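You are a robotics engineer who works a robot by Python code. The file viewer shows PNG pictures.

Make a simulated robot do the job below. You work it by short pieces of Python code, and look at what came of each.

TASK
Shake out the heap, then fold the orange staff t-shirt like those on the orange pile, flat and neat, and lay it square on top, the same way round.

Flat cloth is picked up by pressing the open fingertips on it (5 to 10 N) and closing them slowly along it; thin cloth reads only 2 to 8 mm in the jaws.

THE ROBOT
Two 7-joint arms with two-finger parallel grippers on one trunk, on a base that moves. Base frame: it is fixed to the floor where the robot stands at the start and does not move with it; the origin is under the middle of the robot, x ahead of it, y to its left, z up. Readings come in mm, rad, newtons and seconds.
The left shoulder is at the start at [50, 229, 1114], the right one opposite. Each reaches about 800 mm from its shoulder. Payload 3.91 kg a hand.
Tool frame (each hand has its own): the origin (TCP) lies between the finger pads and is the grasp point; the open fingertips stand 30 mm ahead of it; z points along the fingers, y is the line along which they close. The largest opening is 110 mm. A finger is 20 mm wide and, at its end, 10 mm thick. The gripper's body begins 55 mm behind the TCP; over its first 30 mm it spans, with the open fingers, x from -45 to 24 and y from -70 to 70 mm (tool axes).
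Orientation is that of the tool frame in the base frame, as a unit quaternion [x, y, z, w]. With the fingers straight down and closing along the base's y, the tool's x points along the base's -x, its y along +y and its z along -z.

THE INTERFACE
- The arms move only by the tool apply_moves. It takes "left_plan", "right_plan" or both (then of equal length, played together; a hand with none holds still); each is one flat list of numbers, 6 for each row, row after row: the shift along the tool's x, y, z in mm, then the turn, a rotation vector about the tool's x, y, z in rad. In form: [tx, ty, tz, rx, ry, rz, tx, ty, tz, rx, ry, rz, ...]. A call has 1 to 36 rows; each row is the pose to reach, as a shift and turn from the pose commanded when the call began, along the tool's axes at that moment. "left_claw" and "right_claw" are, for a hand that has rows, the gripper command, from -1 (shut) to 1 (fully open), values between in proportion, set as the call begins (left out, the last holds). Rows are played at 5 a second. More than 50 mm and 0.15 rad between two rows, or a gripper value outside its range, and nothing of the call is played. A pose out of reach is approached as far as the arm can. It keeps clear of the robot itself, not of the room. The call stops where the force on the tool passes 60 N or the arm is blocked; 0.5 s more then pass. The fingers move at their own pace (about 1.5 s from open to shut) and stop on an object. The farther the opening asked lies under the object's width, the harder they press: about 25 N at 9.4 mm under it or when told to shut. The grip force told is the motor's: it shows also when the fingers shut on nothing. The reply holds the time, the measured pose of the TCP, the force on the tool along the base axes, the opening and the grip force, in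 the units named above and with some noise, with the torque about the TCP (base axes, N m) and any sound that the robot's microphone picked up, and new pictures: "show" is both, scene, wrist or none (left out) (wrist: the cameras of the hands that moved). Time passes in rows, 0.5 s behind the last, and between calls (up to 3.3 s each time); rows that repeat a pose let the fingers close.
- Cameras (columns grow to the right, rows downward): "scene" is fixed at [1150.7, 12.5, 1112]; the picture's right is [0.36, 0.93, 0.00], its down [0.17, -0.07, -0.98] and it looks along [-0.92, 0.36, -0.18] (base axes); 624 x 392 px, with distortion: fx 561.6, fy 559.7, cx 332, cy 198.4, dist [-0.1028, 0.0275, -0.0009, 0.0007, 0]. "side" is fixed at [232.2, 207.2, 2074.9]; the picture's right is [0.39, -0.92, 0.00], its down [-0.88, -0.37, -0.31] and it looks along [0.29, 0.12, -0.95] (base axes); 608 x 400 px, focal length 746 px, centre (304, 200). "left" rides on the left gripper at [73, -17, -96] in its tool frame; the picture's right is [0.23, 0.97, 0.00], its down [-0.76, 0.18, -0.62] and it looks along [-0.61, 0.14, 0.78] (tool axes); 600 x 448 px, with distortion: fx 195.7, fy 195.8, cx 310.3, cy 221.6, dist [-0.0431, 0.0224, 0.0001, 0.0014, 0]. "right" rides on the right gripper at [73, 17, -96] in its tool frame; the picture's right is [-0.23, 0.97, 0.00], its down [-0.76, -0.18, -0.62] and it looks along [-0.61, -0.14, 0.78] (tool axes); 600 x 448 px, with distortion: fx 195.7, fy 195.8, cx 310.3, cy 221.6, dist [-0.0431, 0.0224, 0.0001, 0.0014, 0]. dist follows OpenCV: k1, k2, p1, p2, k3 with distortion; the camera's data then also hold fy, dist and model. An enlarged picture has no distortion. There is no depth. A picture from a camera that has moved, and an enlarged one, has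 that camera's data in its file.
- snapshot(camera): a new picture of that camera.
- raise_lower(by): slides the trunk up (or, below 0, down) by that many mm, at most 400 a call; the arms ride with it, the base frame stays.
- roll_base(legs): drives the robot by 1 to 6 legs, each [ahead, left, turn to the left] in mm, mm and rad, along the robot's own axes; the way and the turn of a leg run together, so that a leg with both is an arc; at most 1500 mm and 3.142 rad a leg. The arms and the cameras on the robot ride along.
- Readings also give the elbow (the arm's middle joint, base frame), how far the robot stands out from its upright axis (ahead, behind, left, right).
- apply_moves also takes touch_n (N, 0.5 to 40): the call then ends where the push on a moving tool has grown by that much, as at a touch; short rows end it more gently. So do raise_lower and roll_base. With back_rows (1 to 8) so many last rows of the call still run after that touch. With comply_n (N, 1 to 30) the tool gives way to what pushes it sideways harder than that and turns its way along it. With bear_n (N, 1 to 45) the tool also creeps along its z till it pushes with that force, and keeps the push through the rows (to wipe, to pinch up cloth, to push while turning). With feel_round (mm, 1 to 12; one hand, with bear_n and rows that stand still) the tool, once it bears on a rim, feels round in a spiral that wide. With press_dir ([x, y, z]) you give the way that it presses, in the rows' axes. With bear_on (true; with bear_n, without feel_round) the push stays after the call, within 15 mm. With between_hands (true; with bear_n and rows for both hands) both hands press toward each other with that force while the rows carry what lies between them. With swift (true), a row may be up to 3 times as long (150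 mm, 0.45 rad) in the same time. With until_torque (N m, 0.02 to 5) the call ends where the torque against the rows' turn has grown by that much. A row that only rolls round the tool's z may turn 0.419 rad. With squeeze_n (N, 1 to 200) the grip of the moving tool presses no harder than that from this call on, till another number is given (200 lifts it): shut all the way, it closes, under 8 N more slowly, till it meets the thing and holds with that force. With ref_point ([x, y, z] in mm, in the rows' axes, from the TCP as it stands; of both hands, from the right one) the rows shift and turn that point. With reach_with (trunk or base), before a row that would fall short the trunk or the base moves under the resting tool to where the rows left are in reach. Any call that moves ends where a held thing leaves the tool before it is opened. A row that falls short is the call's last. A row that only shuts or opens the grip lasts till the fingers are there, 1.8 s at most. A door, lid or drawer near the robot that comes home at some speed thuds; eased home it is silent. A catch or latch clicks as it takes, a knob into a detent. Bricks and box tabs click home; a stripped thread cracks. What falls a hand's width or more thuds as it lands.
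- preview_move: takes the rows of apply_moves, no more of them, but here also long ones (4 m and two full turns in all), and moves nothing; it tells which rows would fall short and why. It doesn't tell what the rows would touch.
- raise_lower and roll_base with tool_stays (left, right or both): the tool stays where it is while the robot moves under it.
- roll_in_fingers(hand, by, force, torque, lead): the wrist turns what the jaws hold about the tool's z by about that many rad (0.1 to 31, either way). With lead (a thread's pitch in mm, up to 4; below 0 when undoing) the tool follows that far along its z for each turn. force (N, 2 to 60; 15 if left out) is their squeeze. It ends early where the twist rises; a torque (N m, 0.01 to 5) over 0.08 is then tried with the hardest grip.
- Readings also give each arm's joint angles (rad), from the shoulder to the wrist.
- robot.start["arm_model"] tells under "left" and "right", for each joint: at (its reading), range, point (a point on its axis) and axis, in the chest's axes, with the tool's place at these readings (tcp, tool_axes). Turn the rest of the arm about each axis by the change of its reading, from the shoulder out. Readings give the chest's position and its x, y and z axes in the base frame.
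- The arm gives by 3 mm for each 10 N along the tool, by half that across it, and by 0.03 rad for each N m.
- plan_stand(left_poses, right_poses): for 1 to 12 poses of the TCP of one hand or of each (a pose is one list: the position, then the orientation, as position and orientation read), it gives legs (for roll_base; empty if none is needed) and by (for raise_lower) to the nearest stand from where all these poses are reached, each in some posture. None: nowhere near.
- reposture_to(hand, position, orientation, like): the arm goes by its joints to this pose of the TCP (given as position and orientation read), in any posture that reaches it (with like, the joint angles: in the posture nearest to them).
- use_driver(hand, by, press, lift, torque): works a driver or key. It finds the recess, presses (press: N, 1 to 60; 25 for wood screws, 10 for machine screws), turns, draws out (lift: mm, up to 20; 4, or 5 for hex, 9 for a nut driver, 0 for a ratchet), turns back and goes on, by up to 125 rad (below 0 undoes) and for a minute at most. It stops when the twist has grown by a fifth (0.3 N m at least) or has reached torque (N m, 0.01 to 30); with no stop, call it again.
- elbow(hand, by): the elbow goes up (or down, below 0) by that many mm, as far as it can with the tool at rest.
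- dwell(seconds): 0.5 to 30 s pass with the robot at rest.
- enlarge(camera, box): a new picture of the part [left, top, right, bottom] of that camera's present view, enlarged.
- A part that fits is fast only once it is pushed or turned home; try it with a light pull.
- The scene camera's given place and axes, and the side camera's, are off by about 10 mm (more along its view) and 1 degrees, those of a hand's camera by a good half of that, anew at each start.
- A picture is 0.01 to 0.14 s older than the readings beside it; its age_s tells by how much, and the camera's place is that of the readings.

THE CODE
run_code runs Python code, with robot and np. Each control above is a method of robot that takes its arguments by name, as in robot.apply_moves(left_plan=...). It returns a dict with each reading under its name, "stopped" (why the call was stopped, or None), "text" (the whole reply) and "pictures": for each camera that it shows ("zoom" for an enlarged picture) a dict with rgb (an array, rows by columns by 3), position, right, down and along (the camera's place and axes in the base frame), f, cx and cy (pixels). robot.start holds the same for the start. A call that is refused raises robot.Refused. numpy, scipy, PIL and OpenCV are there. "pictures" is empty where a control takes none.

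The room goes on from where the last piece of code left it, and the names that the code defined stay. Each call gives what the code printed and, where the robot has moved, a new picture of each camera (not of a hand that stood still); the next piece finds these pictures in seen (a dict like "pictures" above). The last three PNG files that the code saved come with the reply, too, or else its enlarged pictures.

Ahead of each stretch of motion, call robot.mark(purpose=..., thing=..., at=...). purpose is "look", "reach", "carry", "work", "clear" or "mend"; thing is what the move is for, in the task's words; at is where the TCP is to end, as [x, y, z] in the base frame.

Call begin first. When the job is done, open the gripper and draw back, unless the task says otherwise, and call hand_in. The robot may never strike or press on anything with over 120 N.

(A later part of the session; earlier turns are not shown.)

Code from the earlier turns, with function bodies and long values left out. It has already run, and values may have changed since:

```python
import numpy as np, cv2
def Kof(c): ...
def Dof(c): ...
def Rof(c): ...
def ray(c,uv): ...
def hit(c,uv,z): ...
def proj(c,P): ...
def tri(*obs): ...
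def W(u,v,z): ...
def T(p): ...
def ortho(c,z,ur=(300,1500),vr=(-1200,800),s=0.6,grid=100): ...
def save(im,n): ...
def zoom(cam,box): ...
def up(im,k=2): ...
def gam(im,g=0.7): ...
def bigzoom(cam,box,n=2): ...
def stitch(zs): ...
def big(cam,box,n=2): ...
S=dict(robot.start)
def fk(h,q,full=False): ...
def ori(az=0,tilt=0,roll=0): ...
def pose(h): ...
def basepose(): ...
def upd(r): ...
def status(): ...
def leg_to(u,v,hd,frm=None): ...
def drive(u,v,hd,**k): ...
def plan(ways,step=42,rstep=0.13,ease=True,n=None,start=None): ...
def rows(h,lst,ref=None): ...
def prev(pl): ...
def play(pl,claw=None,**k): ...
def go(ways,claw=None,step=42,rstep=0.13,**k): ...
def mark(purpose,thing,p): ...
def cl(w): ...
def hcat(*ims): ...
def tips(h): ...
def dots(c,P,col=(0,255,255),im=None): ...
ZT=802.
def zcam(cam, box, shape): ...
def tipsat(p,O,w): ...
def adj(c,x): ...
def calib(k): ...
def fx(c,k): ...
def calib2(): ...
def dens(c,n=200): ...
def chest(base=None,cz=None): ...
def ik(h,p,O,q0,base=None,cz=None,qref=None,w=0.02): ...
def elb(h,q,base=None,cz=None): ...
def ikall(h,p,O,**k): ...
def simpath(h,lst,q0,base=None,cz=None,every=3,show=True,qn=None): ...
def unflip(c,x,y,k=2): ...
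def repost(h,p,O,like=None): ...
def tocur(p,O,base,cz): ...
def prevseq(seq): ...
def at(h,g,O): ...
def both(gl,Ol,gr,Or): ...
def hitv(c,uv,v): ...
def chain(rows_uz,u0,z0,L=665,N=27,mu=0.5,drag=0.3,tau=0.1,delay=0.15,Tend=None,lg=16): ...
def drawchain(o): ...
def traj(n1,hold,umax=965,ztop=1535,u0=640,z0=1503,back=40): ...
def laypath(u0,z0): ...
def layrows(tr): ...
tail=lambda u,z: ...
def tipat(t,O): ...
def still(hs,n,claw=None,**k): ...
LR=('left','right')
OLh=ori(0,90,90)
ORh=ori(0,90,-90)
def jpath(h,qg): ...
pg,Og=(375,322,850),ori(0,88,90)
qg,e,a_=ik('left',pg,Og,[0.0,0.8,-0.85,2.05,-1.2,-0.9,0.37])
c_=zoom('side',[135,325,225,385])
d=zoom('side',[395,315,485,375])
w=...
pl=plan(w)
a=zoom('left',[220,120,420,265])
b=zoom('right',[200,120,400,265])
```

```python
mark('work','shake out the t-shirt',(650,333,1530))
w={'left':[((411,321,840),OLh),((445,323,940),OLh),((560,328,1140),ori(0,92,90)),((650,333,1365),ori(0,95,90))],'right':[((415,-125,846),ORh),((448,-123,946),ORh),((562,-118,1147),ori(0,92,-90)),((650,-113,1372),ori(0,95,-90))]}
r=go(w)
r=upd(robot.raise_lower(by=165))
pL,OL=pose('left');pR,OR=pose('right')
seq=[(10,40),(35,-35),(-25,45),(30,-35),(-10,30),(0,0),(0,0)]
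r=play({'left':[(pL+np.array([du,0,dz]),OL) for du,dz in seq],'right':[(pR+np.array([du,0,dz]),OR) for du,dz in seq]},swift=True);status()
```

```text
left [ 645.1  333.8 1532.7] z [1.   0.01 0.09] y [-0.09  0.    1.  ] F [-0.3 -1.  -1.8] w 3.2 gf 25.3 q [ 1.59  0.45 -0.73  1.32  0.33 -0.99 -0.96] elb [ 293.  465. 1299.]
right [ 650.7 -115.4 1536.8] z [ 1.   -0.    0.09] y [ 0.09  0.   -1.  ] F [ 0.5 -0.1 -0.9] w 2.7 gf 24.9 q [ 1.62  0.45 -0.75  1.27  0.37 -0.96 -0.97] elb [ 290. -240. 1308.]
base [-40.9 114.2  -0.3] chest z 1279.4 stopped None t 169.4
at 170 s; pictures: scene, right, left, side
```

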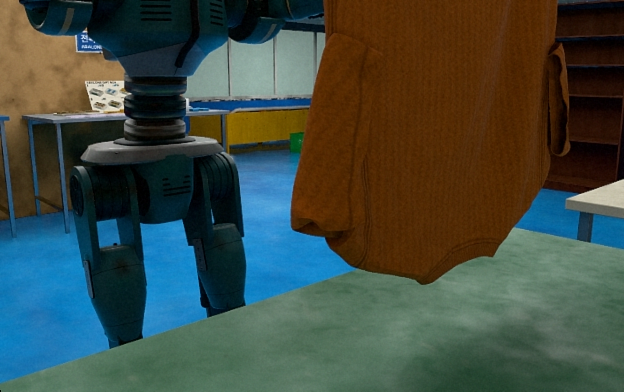

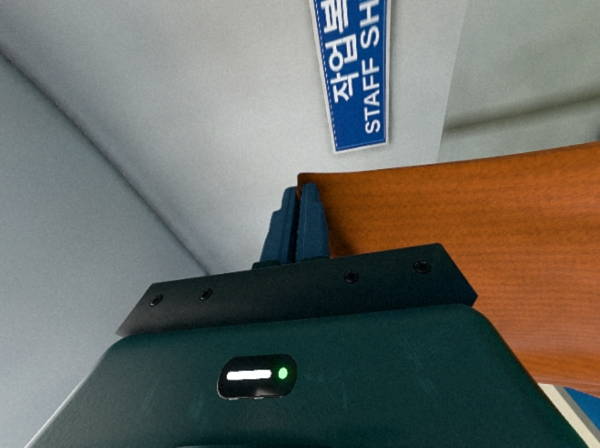

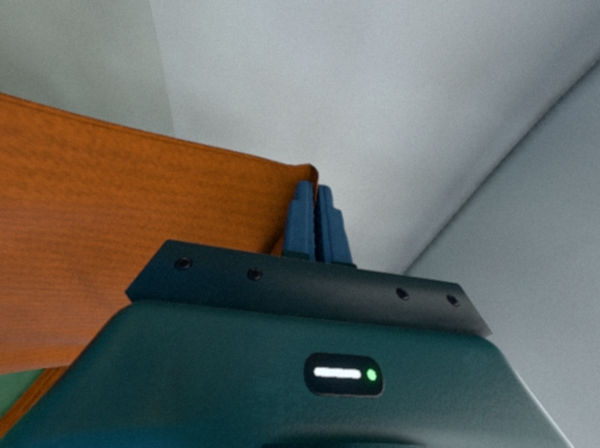

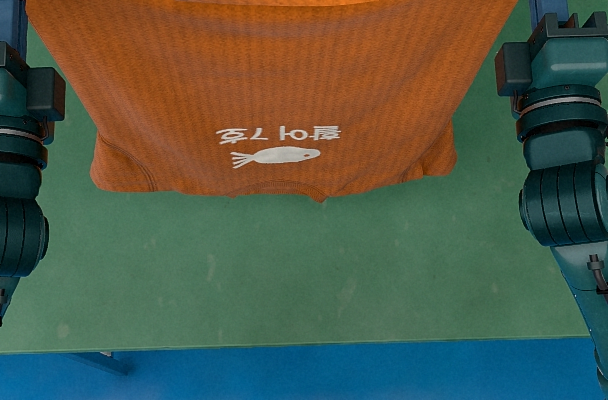

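```python
zc2=fx(big('scene',[270,50,600,330]),'scene');zs=fx(zoom('side',[20,0,560,300]),'side')
save(gam(zc2['rgb'],0.55),'a.png');save(up(gam(zs['rgb'],0.8)),'b.png')
```

```text
at 172 s; pictures: a.png, b.png
```

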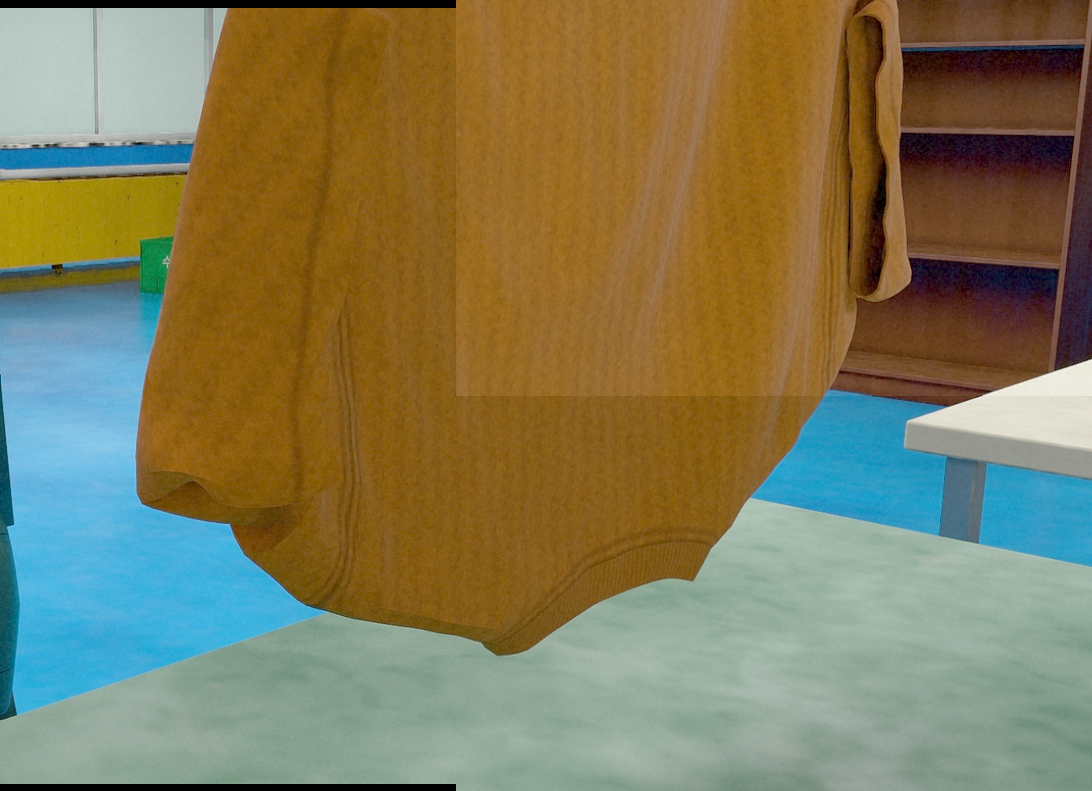

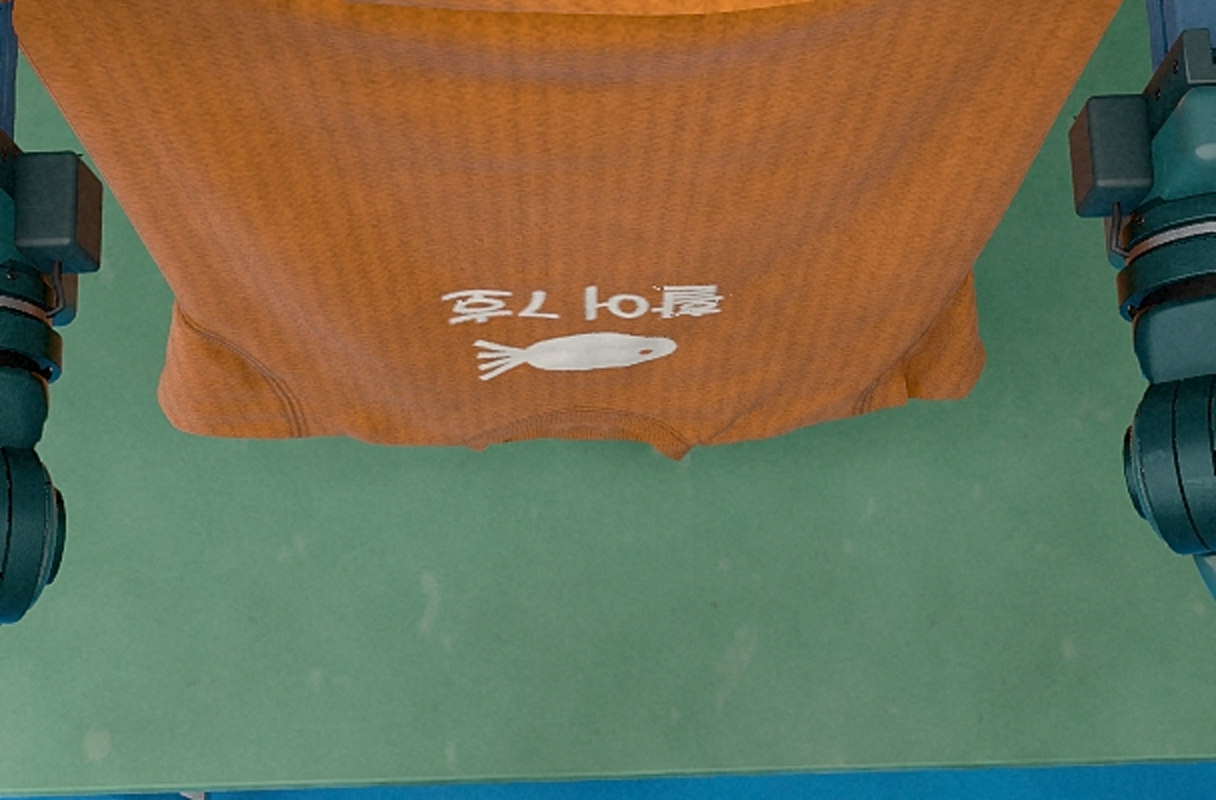

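```python
for n,p,q in [('neck R',(683/2,459/2),(500,655)),('neck L',(480/2,449/2),(695,580))]:
    c1=tri((zs,p),(zc2,q));print(n,T(c1[0]).round(),c1[1])
print('print width',T(hit(zs,[(443/2,305/2),(720/2,305/2)],1110)).round())
def hands(u,z,tilt=90,vc=110,half=224.5,dzl=-5): return {'left':(np.array([u-4,vc+half,z+dzl]),ori(0,tilt,90)),'right':(np.array([u,vc-half,z]),ori(0,tilt,-90))}
for bu in(300,312):
    for u in(1095,1110,1125):
        B=(bu,110,0)
        print(bu,u,prevseq([(B,1279,hands(1000,1520,100)),(B,1279,hands(u,1500,108)),(B,1279,hands(u-40,1450,105)),(B,1279,hands(800,1190,90))])[:150])
```

```text
neck R [682.  58. 873.] [4.8, 4.8]
neck L [691. 209. 874.] [1.2, 1.2]
print width [[ 708.  209. 1110.]
 [ 703.   36. 1110.]]
300 1095 every row is in reach
300 1110 every row is in reach
300 1125 right hand would fall short: row 2 (row 2: the arm is stretched; short by 7.0 mm and 0.0 rad; another posture of the arm reaches the last pose; with r
312 1095 every row is in reach
312 1110 every row is in reach
312 1125 every row is in reach
at 172 s; pictures: scene, side
```

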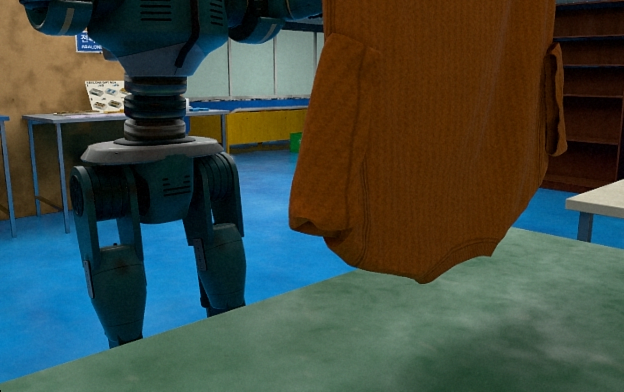

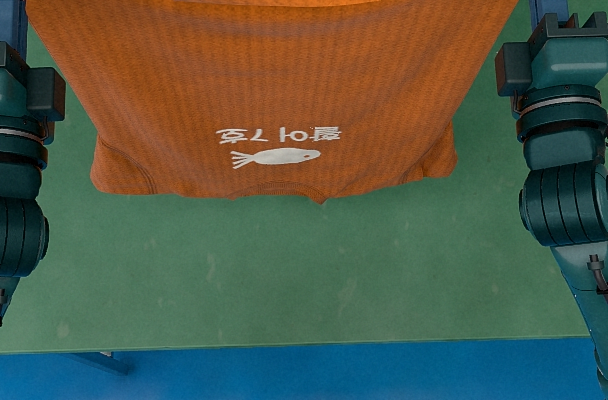

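```python
print(prevseq([((300,110,0),1279,hands(1000,1530,98)),((300,110,0),1279,hands(1110,1495,108)),((300,110,0),1279,hands(900,1295,96)),((300,110,0),1279,hands(775,1175,90)),((40,110,0),1279,hands(775,1175,90)),((40,110,0),1279,hands(560,975,88)),((40,110,0),1279,hands(405,808,88))]))
mark('work','lay the t-shirt out face down on the table',(405,334,805))
r=drive(300,110,0);status()
e=hands(1110,1497,107);pl=plan({h:[e[h]] for h in e},step=22);t=prev(pl);print(t)
if 'every row' in t:
    r=play(pl);status()
```

```text
every row is in reach
left [ 973.3  329.  1533. ] z [1.   0.01 0.09] y [-0.09  0.    1.  ] F [-0.3 -1.  -1.8] w 3.2 gf 25.2 q [ 1.59  0.45 -0.73  1.32  0.33 -0.99 -0.96] elb [ 621.  459. 1299.]
right [ 978.7 -120.5 1537.1] z [ 1.   -0.    0.09] y [ 0.09  0.   -1.  ] F [ 0.5  0.1 -1.2] w 2.7 gf 25.3 q [ 1.62  0.45 -0.75  1.27  0.37 -0.96 -0.97] elb [ 618. -245. 1308.]
base [286.  110.3  -0.3] chest z 1279.6 stopped stopped in leg 1: the robot was blocked (the scanner: something stands in the base's way); the commanded pose is now the measured one t 178.5
right hand would fall short: row 8 (row 8: the arm is stretched; short by 4.0 mm and 0.0 rad; no clear posture reaches the last pose from here; it does with the base 100.0 mm ahead and 0.0 to the left; with reach_with the robot looks for a place from which the rows are in reach)
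at 179 s; pictures: scene, right, left, side
```

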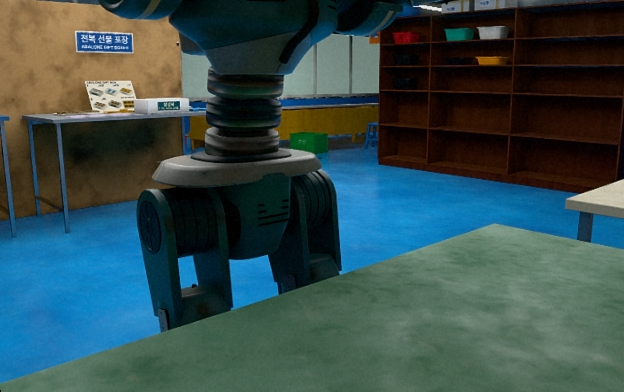

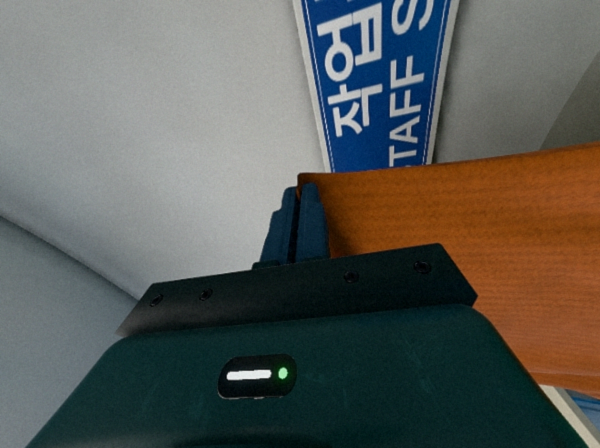

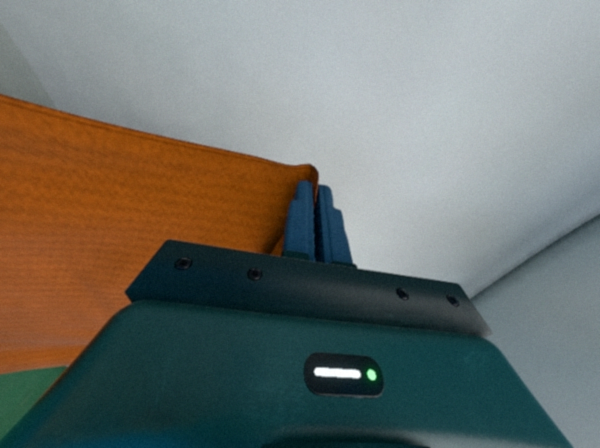

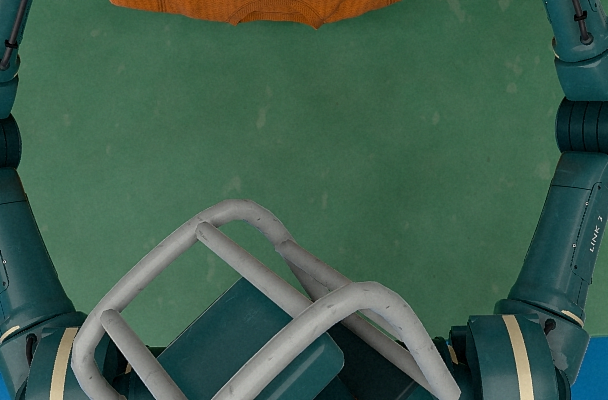

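```python
e=hands(1101,1490,108,vc=108);pl=plan({h:[e[h]] for h in e},step=18);t=prev(pl);print(t)
if 'every row' in t:
    r=play(pl);status()
```

```text
every row is in reach
left [1098.   332.  1483.9] z [0.95 0.   0.3 ] y [-0.3   0.    0.95] F [-0.1 -0.8 -1.9] w 3.2 gf 25.0 q [ 1.61  0.16 -0.64  0.54 -0.2  -0.23 -0.72] elb [ 644.  372. 1306.]
right [1101.  -116.3 1489.2] z [0.95 0.   0.31] y [ 0.31 -0.   -0.95] F [ 0.5 -0.  -1.1] w 2.7 gf 25.1 q [ 1.65  0.11 -0.61  0.43 -0.25 -0.17 -0.71] elb [ 642. -145. 1321.]
base [286.  110.3  -0.3] chest z 1279.6 stopped None t 181.1
at 181 s; pictures: scene, right, left, side
```

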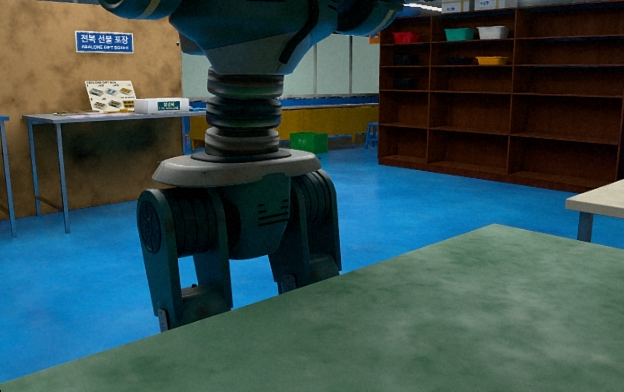

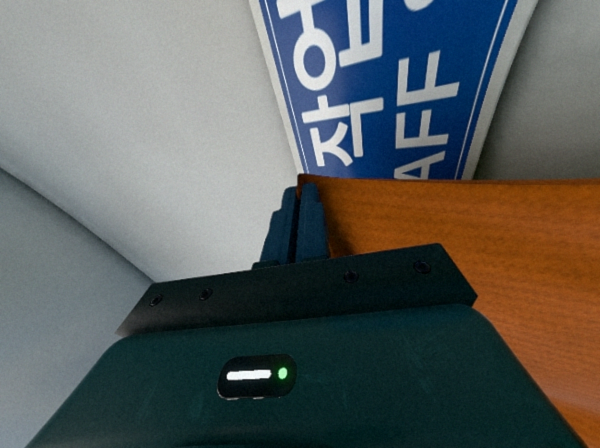

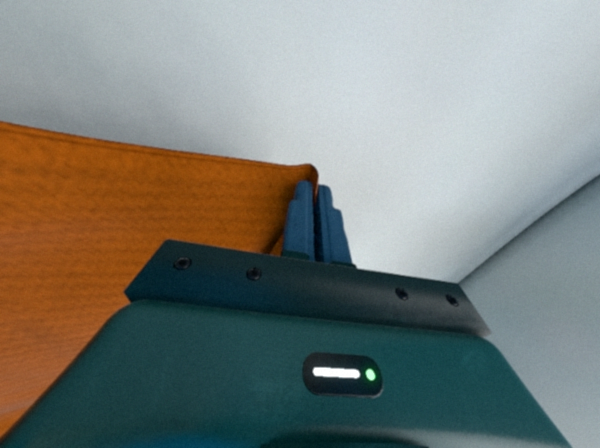

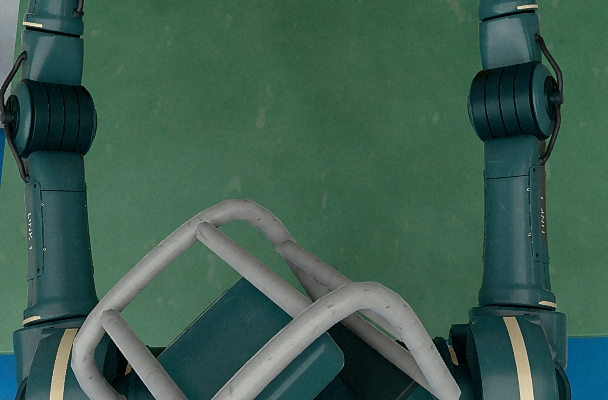

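```python
pts=[(1088,1476,107),(1060,1447,105),(1025,1413,103),(900,1293,96),(775,1176,90)]
ws=[hands(u,z,t_,vc=108) for u,z,t_ in pts]
pl=plan({h:[w_[h] for w_ in ws] for h in LR},step=32);t=prev(pl);print(len(pl['left']),t)
if 'every row' in t:
    r=play(pl);status()
    zs=fx(zoom('side',[100,0,470,240]),'side');save(up(gam(zs['rgb'],0.8)),'a.png')
```

```text
16 every row is in reach
left [ 771.6  334.  1169.6] z [1.   0.   0.01] y [-0.01 -0.    1.  ] F [-0.6 -0.7 -1.3] w 3.0 gf 24.8 q [ 0.24  0.83 -0.53  2.36 -0.43 -1.   -0.43] elb [ 406.  558. 1074.]
right [ 775.  -114.6 1176.6] z [ 1. -0.  0.] y [ 0.  0. -1.] F [ 0.5 -0.  -1. ] w 2.7 gf 25.0 q [ 0.3   0.83 -0.57  2.35 -0.39 -1.03 -0.44] elb [ 415. -342. 1078.]
base [286.  110.3  -0.3] chest z 1280.2 stopped None t 188.5
at 189 s; pictures: scene, right, left, side, a.png
```

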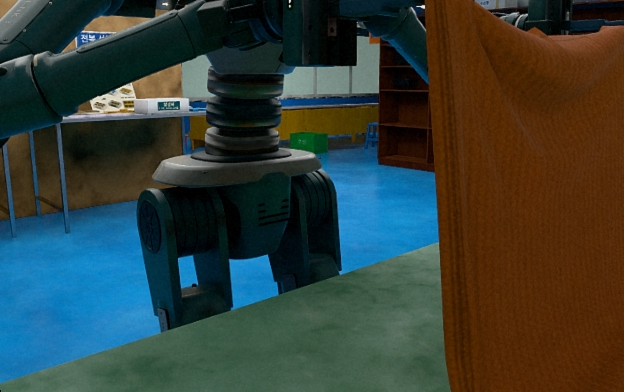

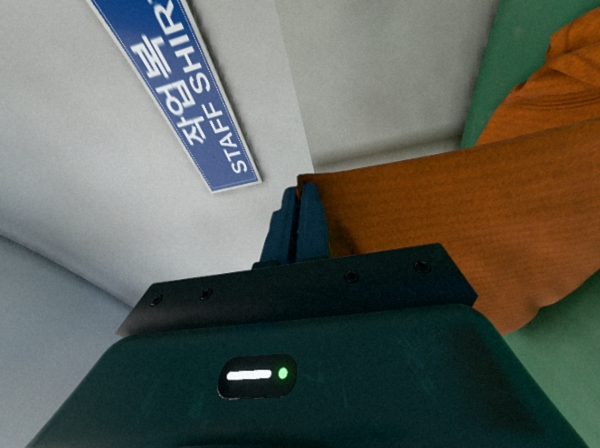

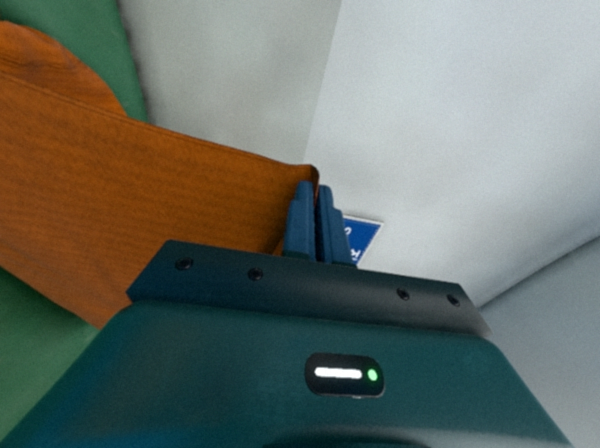

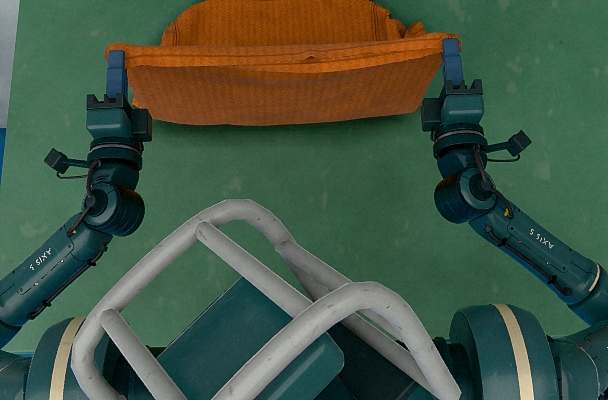

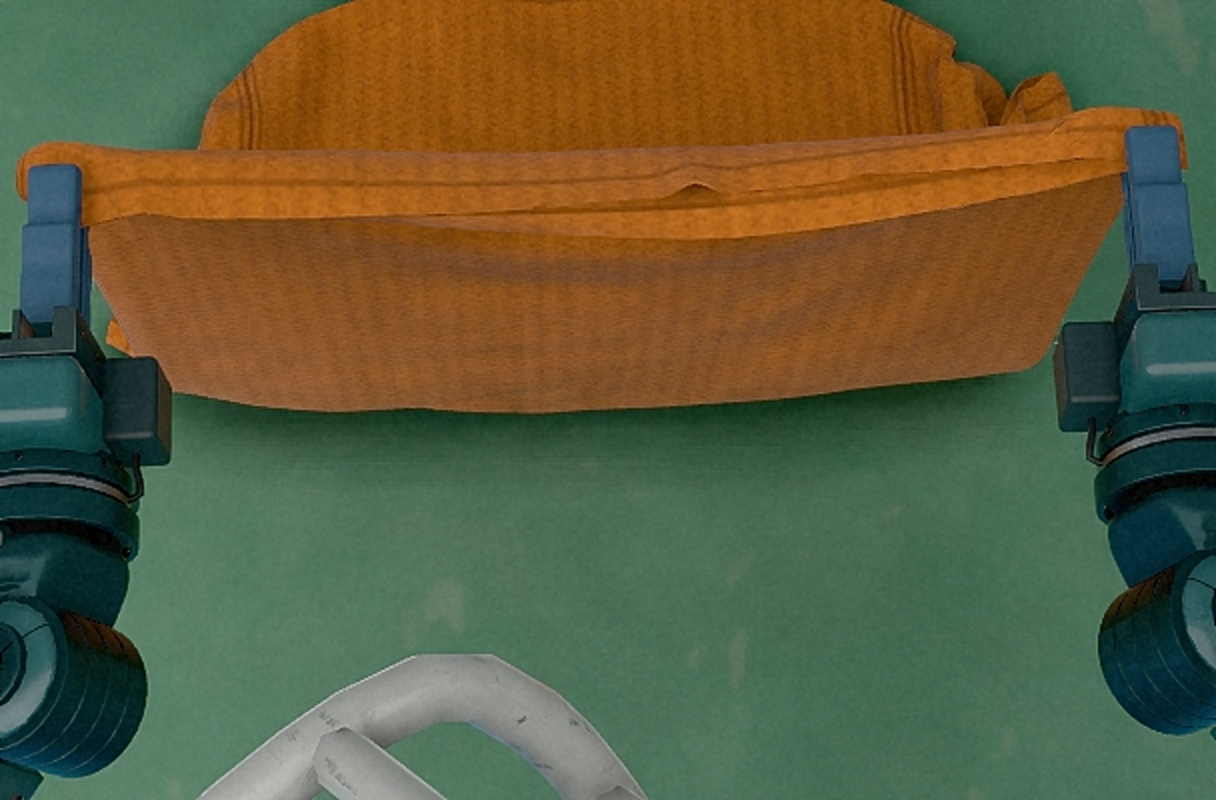

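```python
status()
r=drive(45,110,0,tool_stays='both');status()
pts=[(680,1083,90),(560,968,89),(470,885,88),(428,840,88),(412,812,88)]
ws=[hands(u,z,t_,vc=109) for u,z,t_ in pts]
pl=plan({h:[w_[h] for w_ in ws] for h in LR},step=36);t=prev(pl);print(len(pl['left']),t)
if 'every row' in t and not S['stopped']:
    r=play(pl);status()
    sd=fx(big('side',[90,0,470,400],2),'side');save(ortho(sd,ZT+4,ur=(380,1130),vr=(-260,480),s=1.3,grid=50),'b.png')
```

```text
left [ 771.6  334.  1169.6] z [1.   0.   0.01] y [-0.01 -0.    1.  ] F [-0.6 -0.7 -1.3] w 3.0 gf 24.8 q [ 0.24  0.83 -0.53  2.36 -0.43 -1.   -0.43] elb [ 406.  558. 1074.]
right [ 775.  -114.6 1176.6] z [ 1. -0.  0.] y [ 0.  0. -1.] F [ 0.5 -0.  -1. ] w 2.7 gf 25.0 q [ 0.3   0.83 -0.57  2.35 -0.39 -1.03 -0.44] elb [ 415. -342. 1078.]
base [286.  110.3  -0.3] chest z 1280.2 stopped None t 188.5
left [ 771.1  335.  1169.6] z [1.   0.01 0.  ] y [-0. -0.  1.] F [-0.4 -0.7 -1.3] w 3.0 gf 25.0 q [ 0.84  0.44 -0.66  1.36 -0.32 -0.56 -0.54] elb [ 315.  458. 1100.]
right [ 774.7 -113.9 1176.6] z [ 1. -0.  0.] y [ 0.  0. -1.] F [ 0.5  0.1 -0.8] w 2.7 gf 24.9 q [ 0.86  0.44 -0.68  1.35 -0.3  -0.57 -0.53] elb [ 322. -242. 1106.]
base [ 41.9 106.7   0. ] chest z 1280.2 stopped None t 194.6
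16 every row is in reach
left [407.6 333.3 806.6] z [ 1.   -0.   -0.03] y [0.03 0.   1.  ] F [-0.2 -0.5 -0.8] w 3.0 gf 25.0 q [-0.29  0.46 -0.64  1.44 -2.02 -0.83  0.88] elb [  27.  464. 1005.]
right [ 411.2 -114.4  812.2] z [ 1.   -0.   -0.03] y [-0.03 -0.   -1.  ] F [ 1.  -0.  -0.2] w 2.7 gf 25.2 q [-0.29  0.47 -0.65  1.47 -1.97 -0.83  0.84] elb [  30. -251. 1006.]
base [ 41.8 106.8   0. ] chest z 1280.4 stopped None t 199.2
at 200 s; pictures: scene, right, left, side, b.png
```

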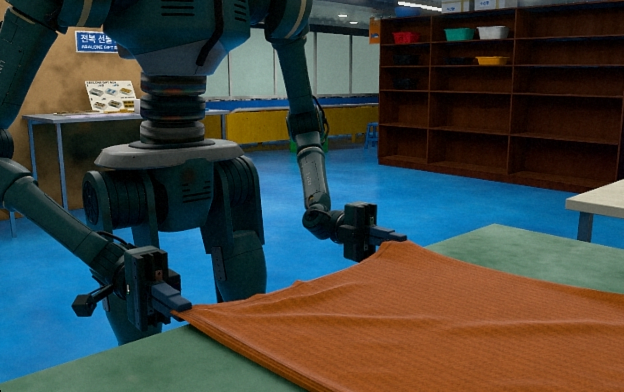

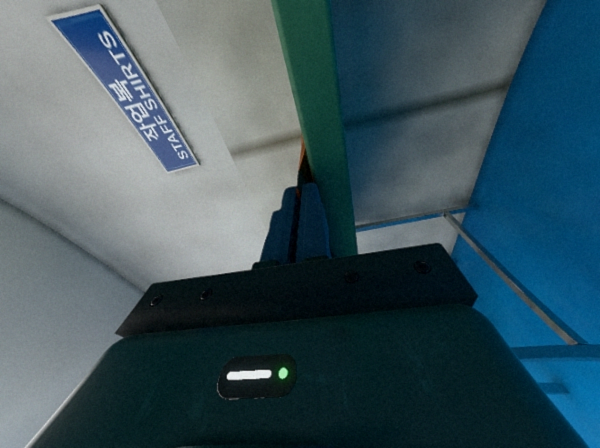

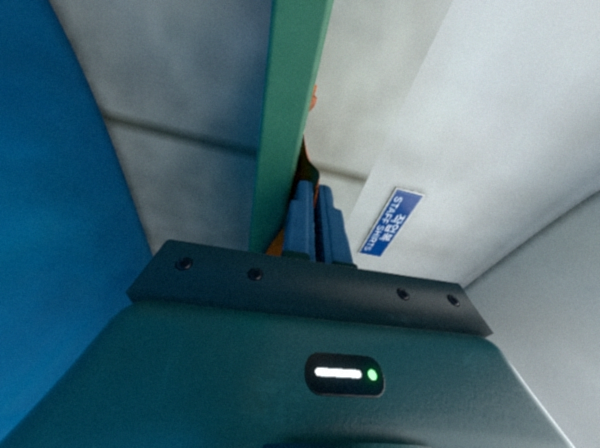

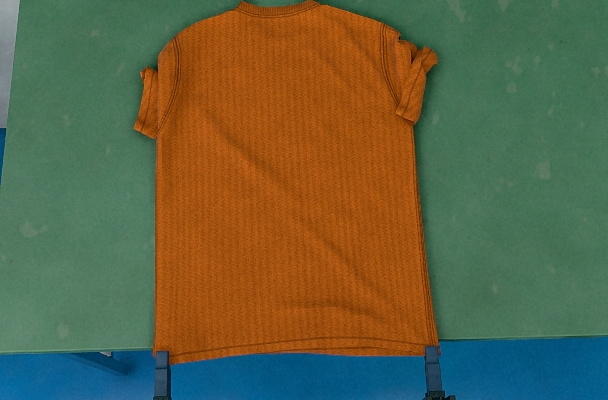

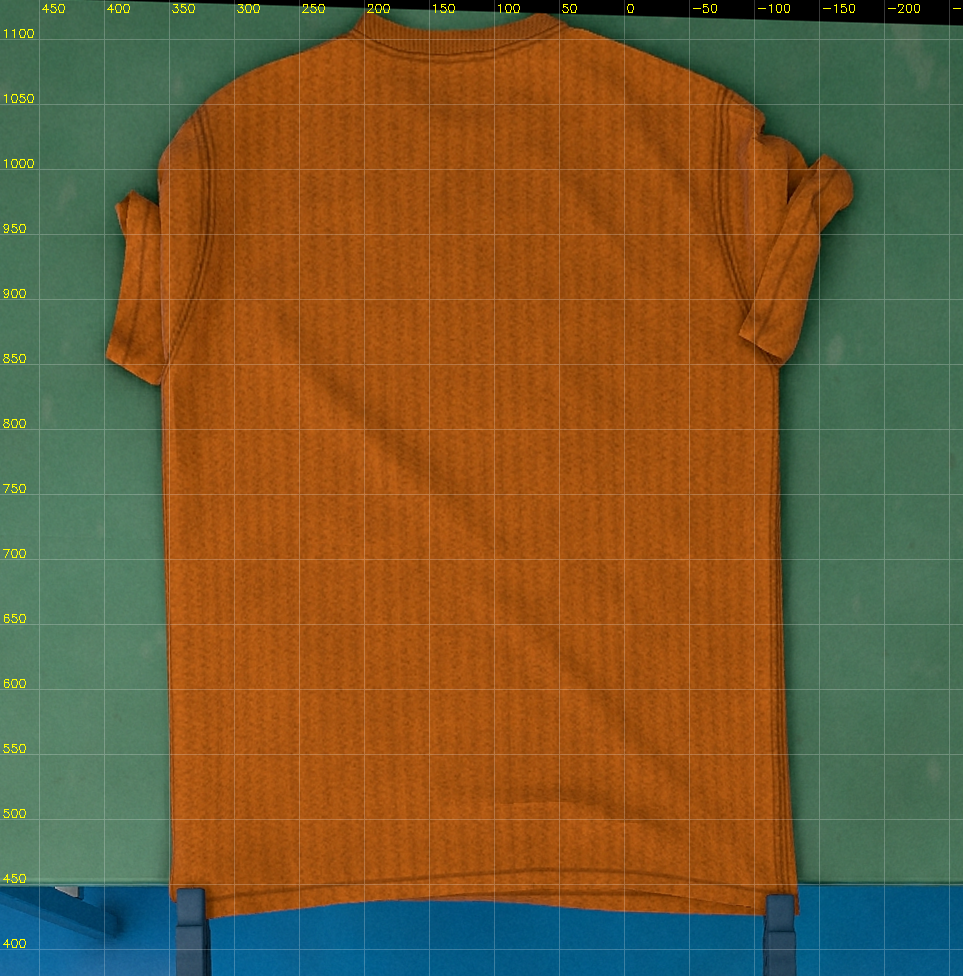

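```python
status()
sd=fx(big('side',[90,0,470,400],2),'side');save(ortho(sd,ZT+4,ur=(380,1130),vr=(-260,480),s=1.3,grid=50),'b.png')
sc=robot.snapshot(camera='scene')['pictures']['scene']
save(up(sc['rgb'],2),'a.png')
import inspect
```

```text
left [407.6 333.3 806.6] z [ 1.   -0.   -0.03] y [0.03 0.   1.  ] F [-0.2 -0.5 -0.8] w 3.0 gf 25.0 q [-0.29  0.46 -0.64  1.44 -2.02 -0.83  0.88] elb [  27.  464. 1005.]
right [ 411.2 -114.4  812.2] z [ 1.   -0.   -0.03] y [-0.03 -0.   -1.  ] F [ 1.  -0.  -0.2] w 2.7 gf 25.2 q [-0.29  0.47 -0.65  1.47 -1.97 -0.83  0.84] elb [  30. -251. 1006.]
base [ 41.8 106.8   0. ] chest z 1280.4 stopped None t 199.2
at 200 s; pictures: b.png, a.png
```

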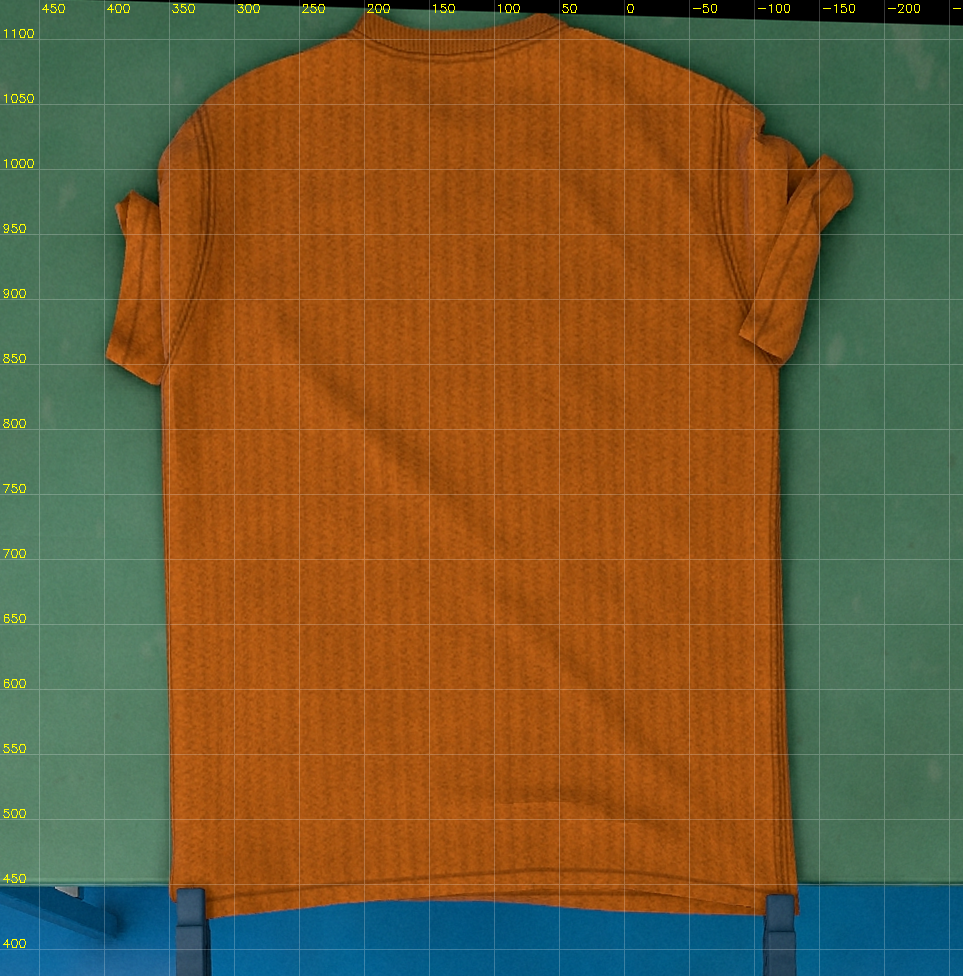

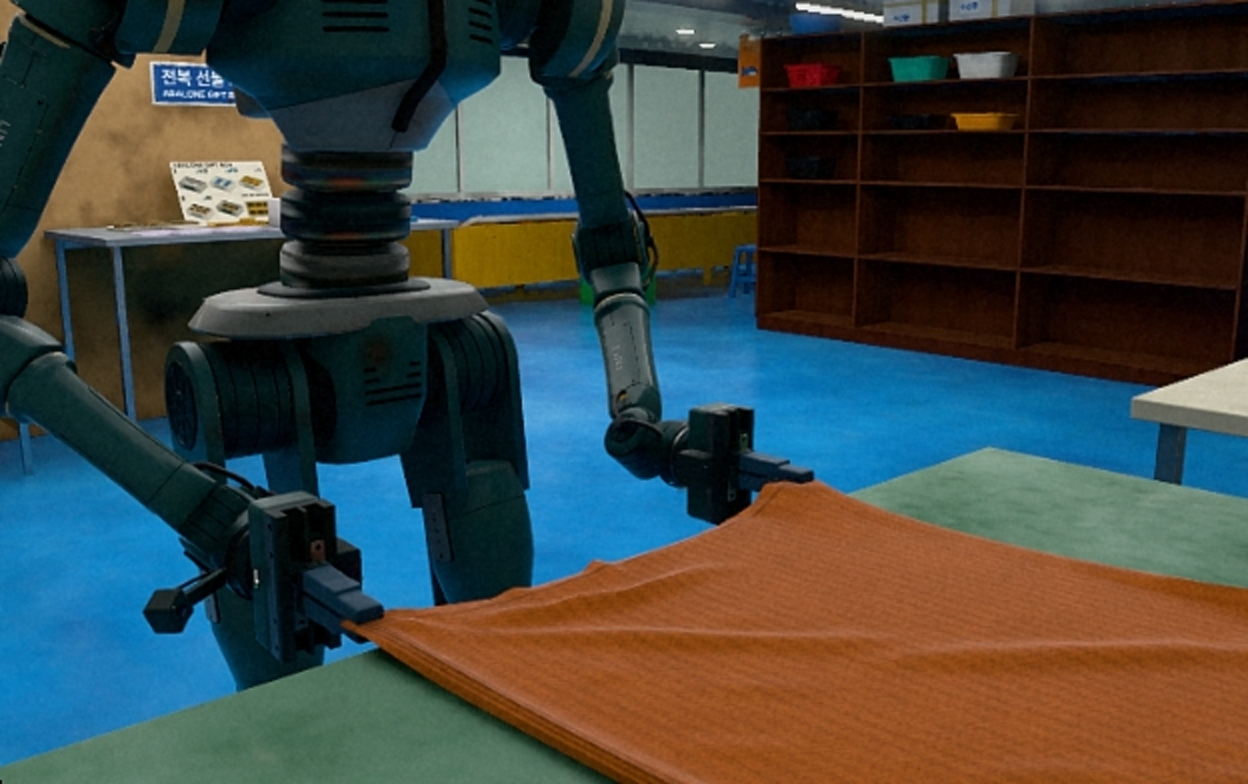

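```python
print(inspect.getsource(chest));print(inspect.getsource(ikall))
qR0=np.array(S['right_joint angles']);qL0=np.array(S['left_joint angles'])
def mintilt(h,tip,azs,base,cz,q0,roll=0):
    out=[]
    for az in azs:
        r=None
        for t in range(0,51,10):
            p,O=tipat(tip,ori(az,t,roll));q,e,a=ik(h,p,O,q0,base=base,cz=cz,w=0.003)
            if e<1.5 and a<0.02 and q[3]>0.35: r=t;break
        out.append(r)
    return out
qs=np.array([0.6,0.6,-0.6,1.0,-1.0,-1.2,0.0])
for th in(45,60,75,90):
    for vb in(-140,-60,20):
        b=(280,vb,th)
        print(th,vb,mintilt('right',(960,385,ZT),(0,25,45),b,1114,qs))
z=zoom('side',[200,0,330,110]) if False else None
sd=fx(big('side',[90,0,470,400],3),'side')
save(hcat([ortho(sd,ZT+4,ur=(800,1120),vr=(280,460),s=3,grid=50),ortho(sd,ZT+4,ur=(800,1120),vr=(-220,-40),s=3,grid=50)]),'b.png')
```

```text
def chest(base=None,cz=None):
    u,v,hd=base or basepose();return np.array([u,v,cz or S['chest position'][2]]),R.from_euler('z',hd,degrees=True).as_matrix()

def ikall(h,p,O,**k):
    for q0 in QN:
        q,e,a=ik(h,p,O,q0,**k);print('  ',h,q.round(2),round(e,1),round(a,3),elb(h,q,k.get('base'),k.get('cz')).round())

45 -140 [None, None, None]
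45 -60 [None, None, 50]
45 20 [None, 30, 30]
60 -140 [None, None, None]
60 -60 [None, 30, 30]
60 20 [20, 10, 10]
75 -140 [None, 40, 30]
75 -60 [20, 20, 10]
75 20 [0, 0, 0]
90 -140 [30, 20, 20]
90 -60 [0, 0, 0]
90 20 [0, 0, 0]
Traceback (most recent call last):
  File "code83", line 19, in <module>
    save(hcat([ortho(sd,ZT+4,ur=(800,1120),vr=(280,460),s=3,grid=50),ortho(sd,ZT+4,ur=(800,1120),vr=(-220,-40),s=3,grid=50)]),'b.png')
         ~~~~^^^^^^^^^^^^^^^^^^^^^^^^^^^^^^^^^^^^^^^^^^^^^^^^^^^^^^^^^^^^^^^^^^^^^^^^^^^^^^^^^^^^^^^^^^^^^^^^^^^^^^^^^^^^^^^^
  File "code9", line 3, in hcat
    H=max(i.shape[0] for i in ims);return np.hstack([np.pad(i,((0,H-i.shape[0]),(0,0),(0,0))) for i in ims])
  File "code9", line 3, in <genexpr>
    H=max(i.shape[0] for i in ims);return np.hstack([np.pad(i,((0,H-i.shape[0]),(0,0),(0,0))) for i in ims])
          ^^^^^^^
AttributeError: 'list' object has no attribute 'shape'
at 200 s; pictures: 351_zoom.png, 352_zoom.png, 353_zoom.png
```

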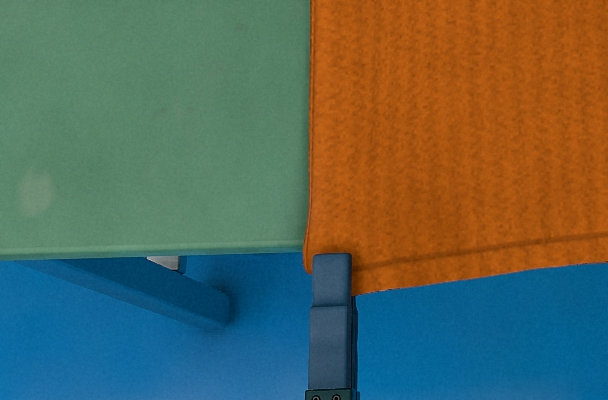

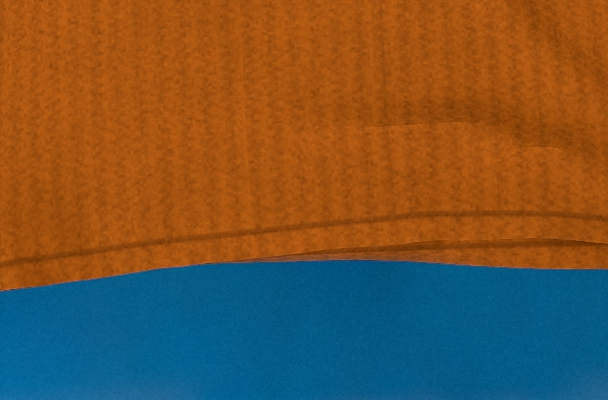

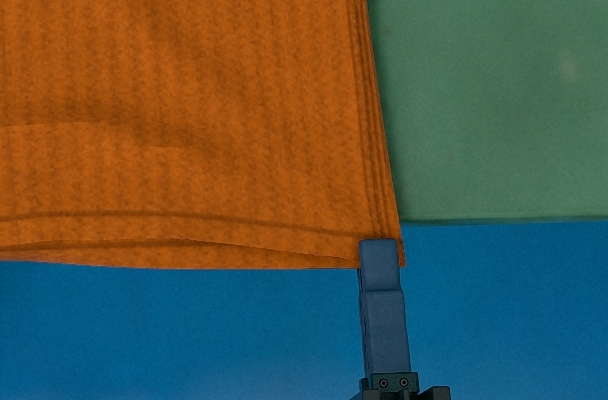

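```python
save(hcat(gam(ortho(sd,ZT+4,ur=(800,1120),vr=(280,460),s=3,grid=50)),gam(ortho(sd,ZT+4,ur=(800,1120),vr=(-220,-40),s=3,grid=50))),'b.png')
# near-hand feasibility at turned stands (left hand, flat clamp, roll over the top)
def oroll(tilt,roll): return ori(0,tilt,roll)
for th,vb in[(75,-60),(90,-100),(90,-140),(80,-120)]:
    for tilt in(88,60):
        seq=[]
        b0=basepose()
        for s in np.linspace(0.2,1,5):
            seq.append(((b0[0]+(280-b0[0])*s**2,b0[1]+(vb-b0[1])*s**0.7,th*s),1280+(1114-1280)*s,{'left':(np.array([395,333,815.]),oroll(88+(tilt-88)*s,90))}))
        for a in np.linspace(30,180,6):
            seq.append(((280,vb,th),1114,{'left':(np.array([395,238+95*np.cos(np.radians(a)),815+85*np.sin(np.radians(a))]),oroll(tilt,90+a))}))
        print(th,vb,tilt,prevseq(seq)[:420].replace('\n',' | '))
```

```text
75 -60 88 left hand would fall short: row 11 (row 11: the arm would meet the robot's body; short by 38.0 mm and 5.061 rad; no clear posture reaches the last pose from here; it does with the base -71.0 mm ahead and 71.0 to the left; it does with the tool turned by [-0.14, -0.105, -0.192] rad about the base axes; with reach_with the robot looks for a place from which the rows are in reach)
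75 -60 60 left hand would fall short: row 11 (row 11: the arm would meet the robot's body; short by 35.0 mm and 4.625 rad; another posture of the arm reaches the last pose; with reach_with the robot looks for a place from which the rows are in reach)
90 -100 88 left hand would fall short: row 11 (row 11: the arm would meet the robot's body; short by 33.0 mm and 4.398 rad; another posture of the arm reaches the last pose; with reach_with the robot looks for a place from which the rows are in reach)
90 -100 60 left hand would fall short: row 10 (row 10: the arm would meet the robot's body; short by 32.0 mm and 4.102 rad; another posture of the arm reaches the last pose; with reach_with the robot looks for a place from which the rows are in reach)
90 -140 88 left hand would fall short: row 11 (row 11: the arm would meet the robot's body; short by 29.0 mm and 3.892 rad; another posture of the arm reaches the last pose; with reach_with the robot looks for a place from which the rows are in reach)
90 -140 60 left hand would fall short: row 10 (row 10: the arm would meet the robot's body; short by 27.0 mm and 3.456 rad; another posture of the arm reaches the last pose; with reach_with the robot looks for a place from which the rows are in reach)
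80 -120 88 left hand would fall short: row 11 (row 11: the arm would meet the robot's body; short by 32.0 mm and 4.241 rad; another posture of the arm reaches the last pose; with reach_with the robot looks for a place from which the rows are in reach)
80 -120 60 left hand would fall short: row 11 (row 11: the arm would meet the robot's body; short by 29.0 mm and 3.787 rad; another posture of the arm reaches the last pose; with reach_with the robot looks for a place from which the rows are in reach)
at 200 s; pictures: scene, side, b.png
```

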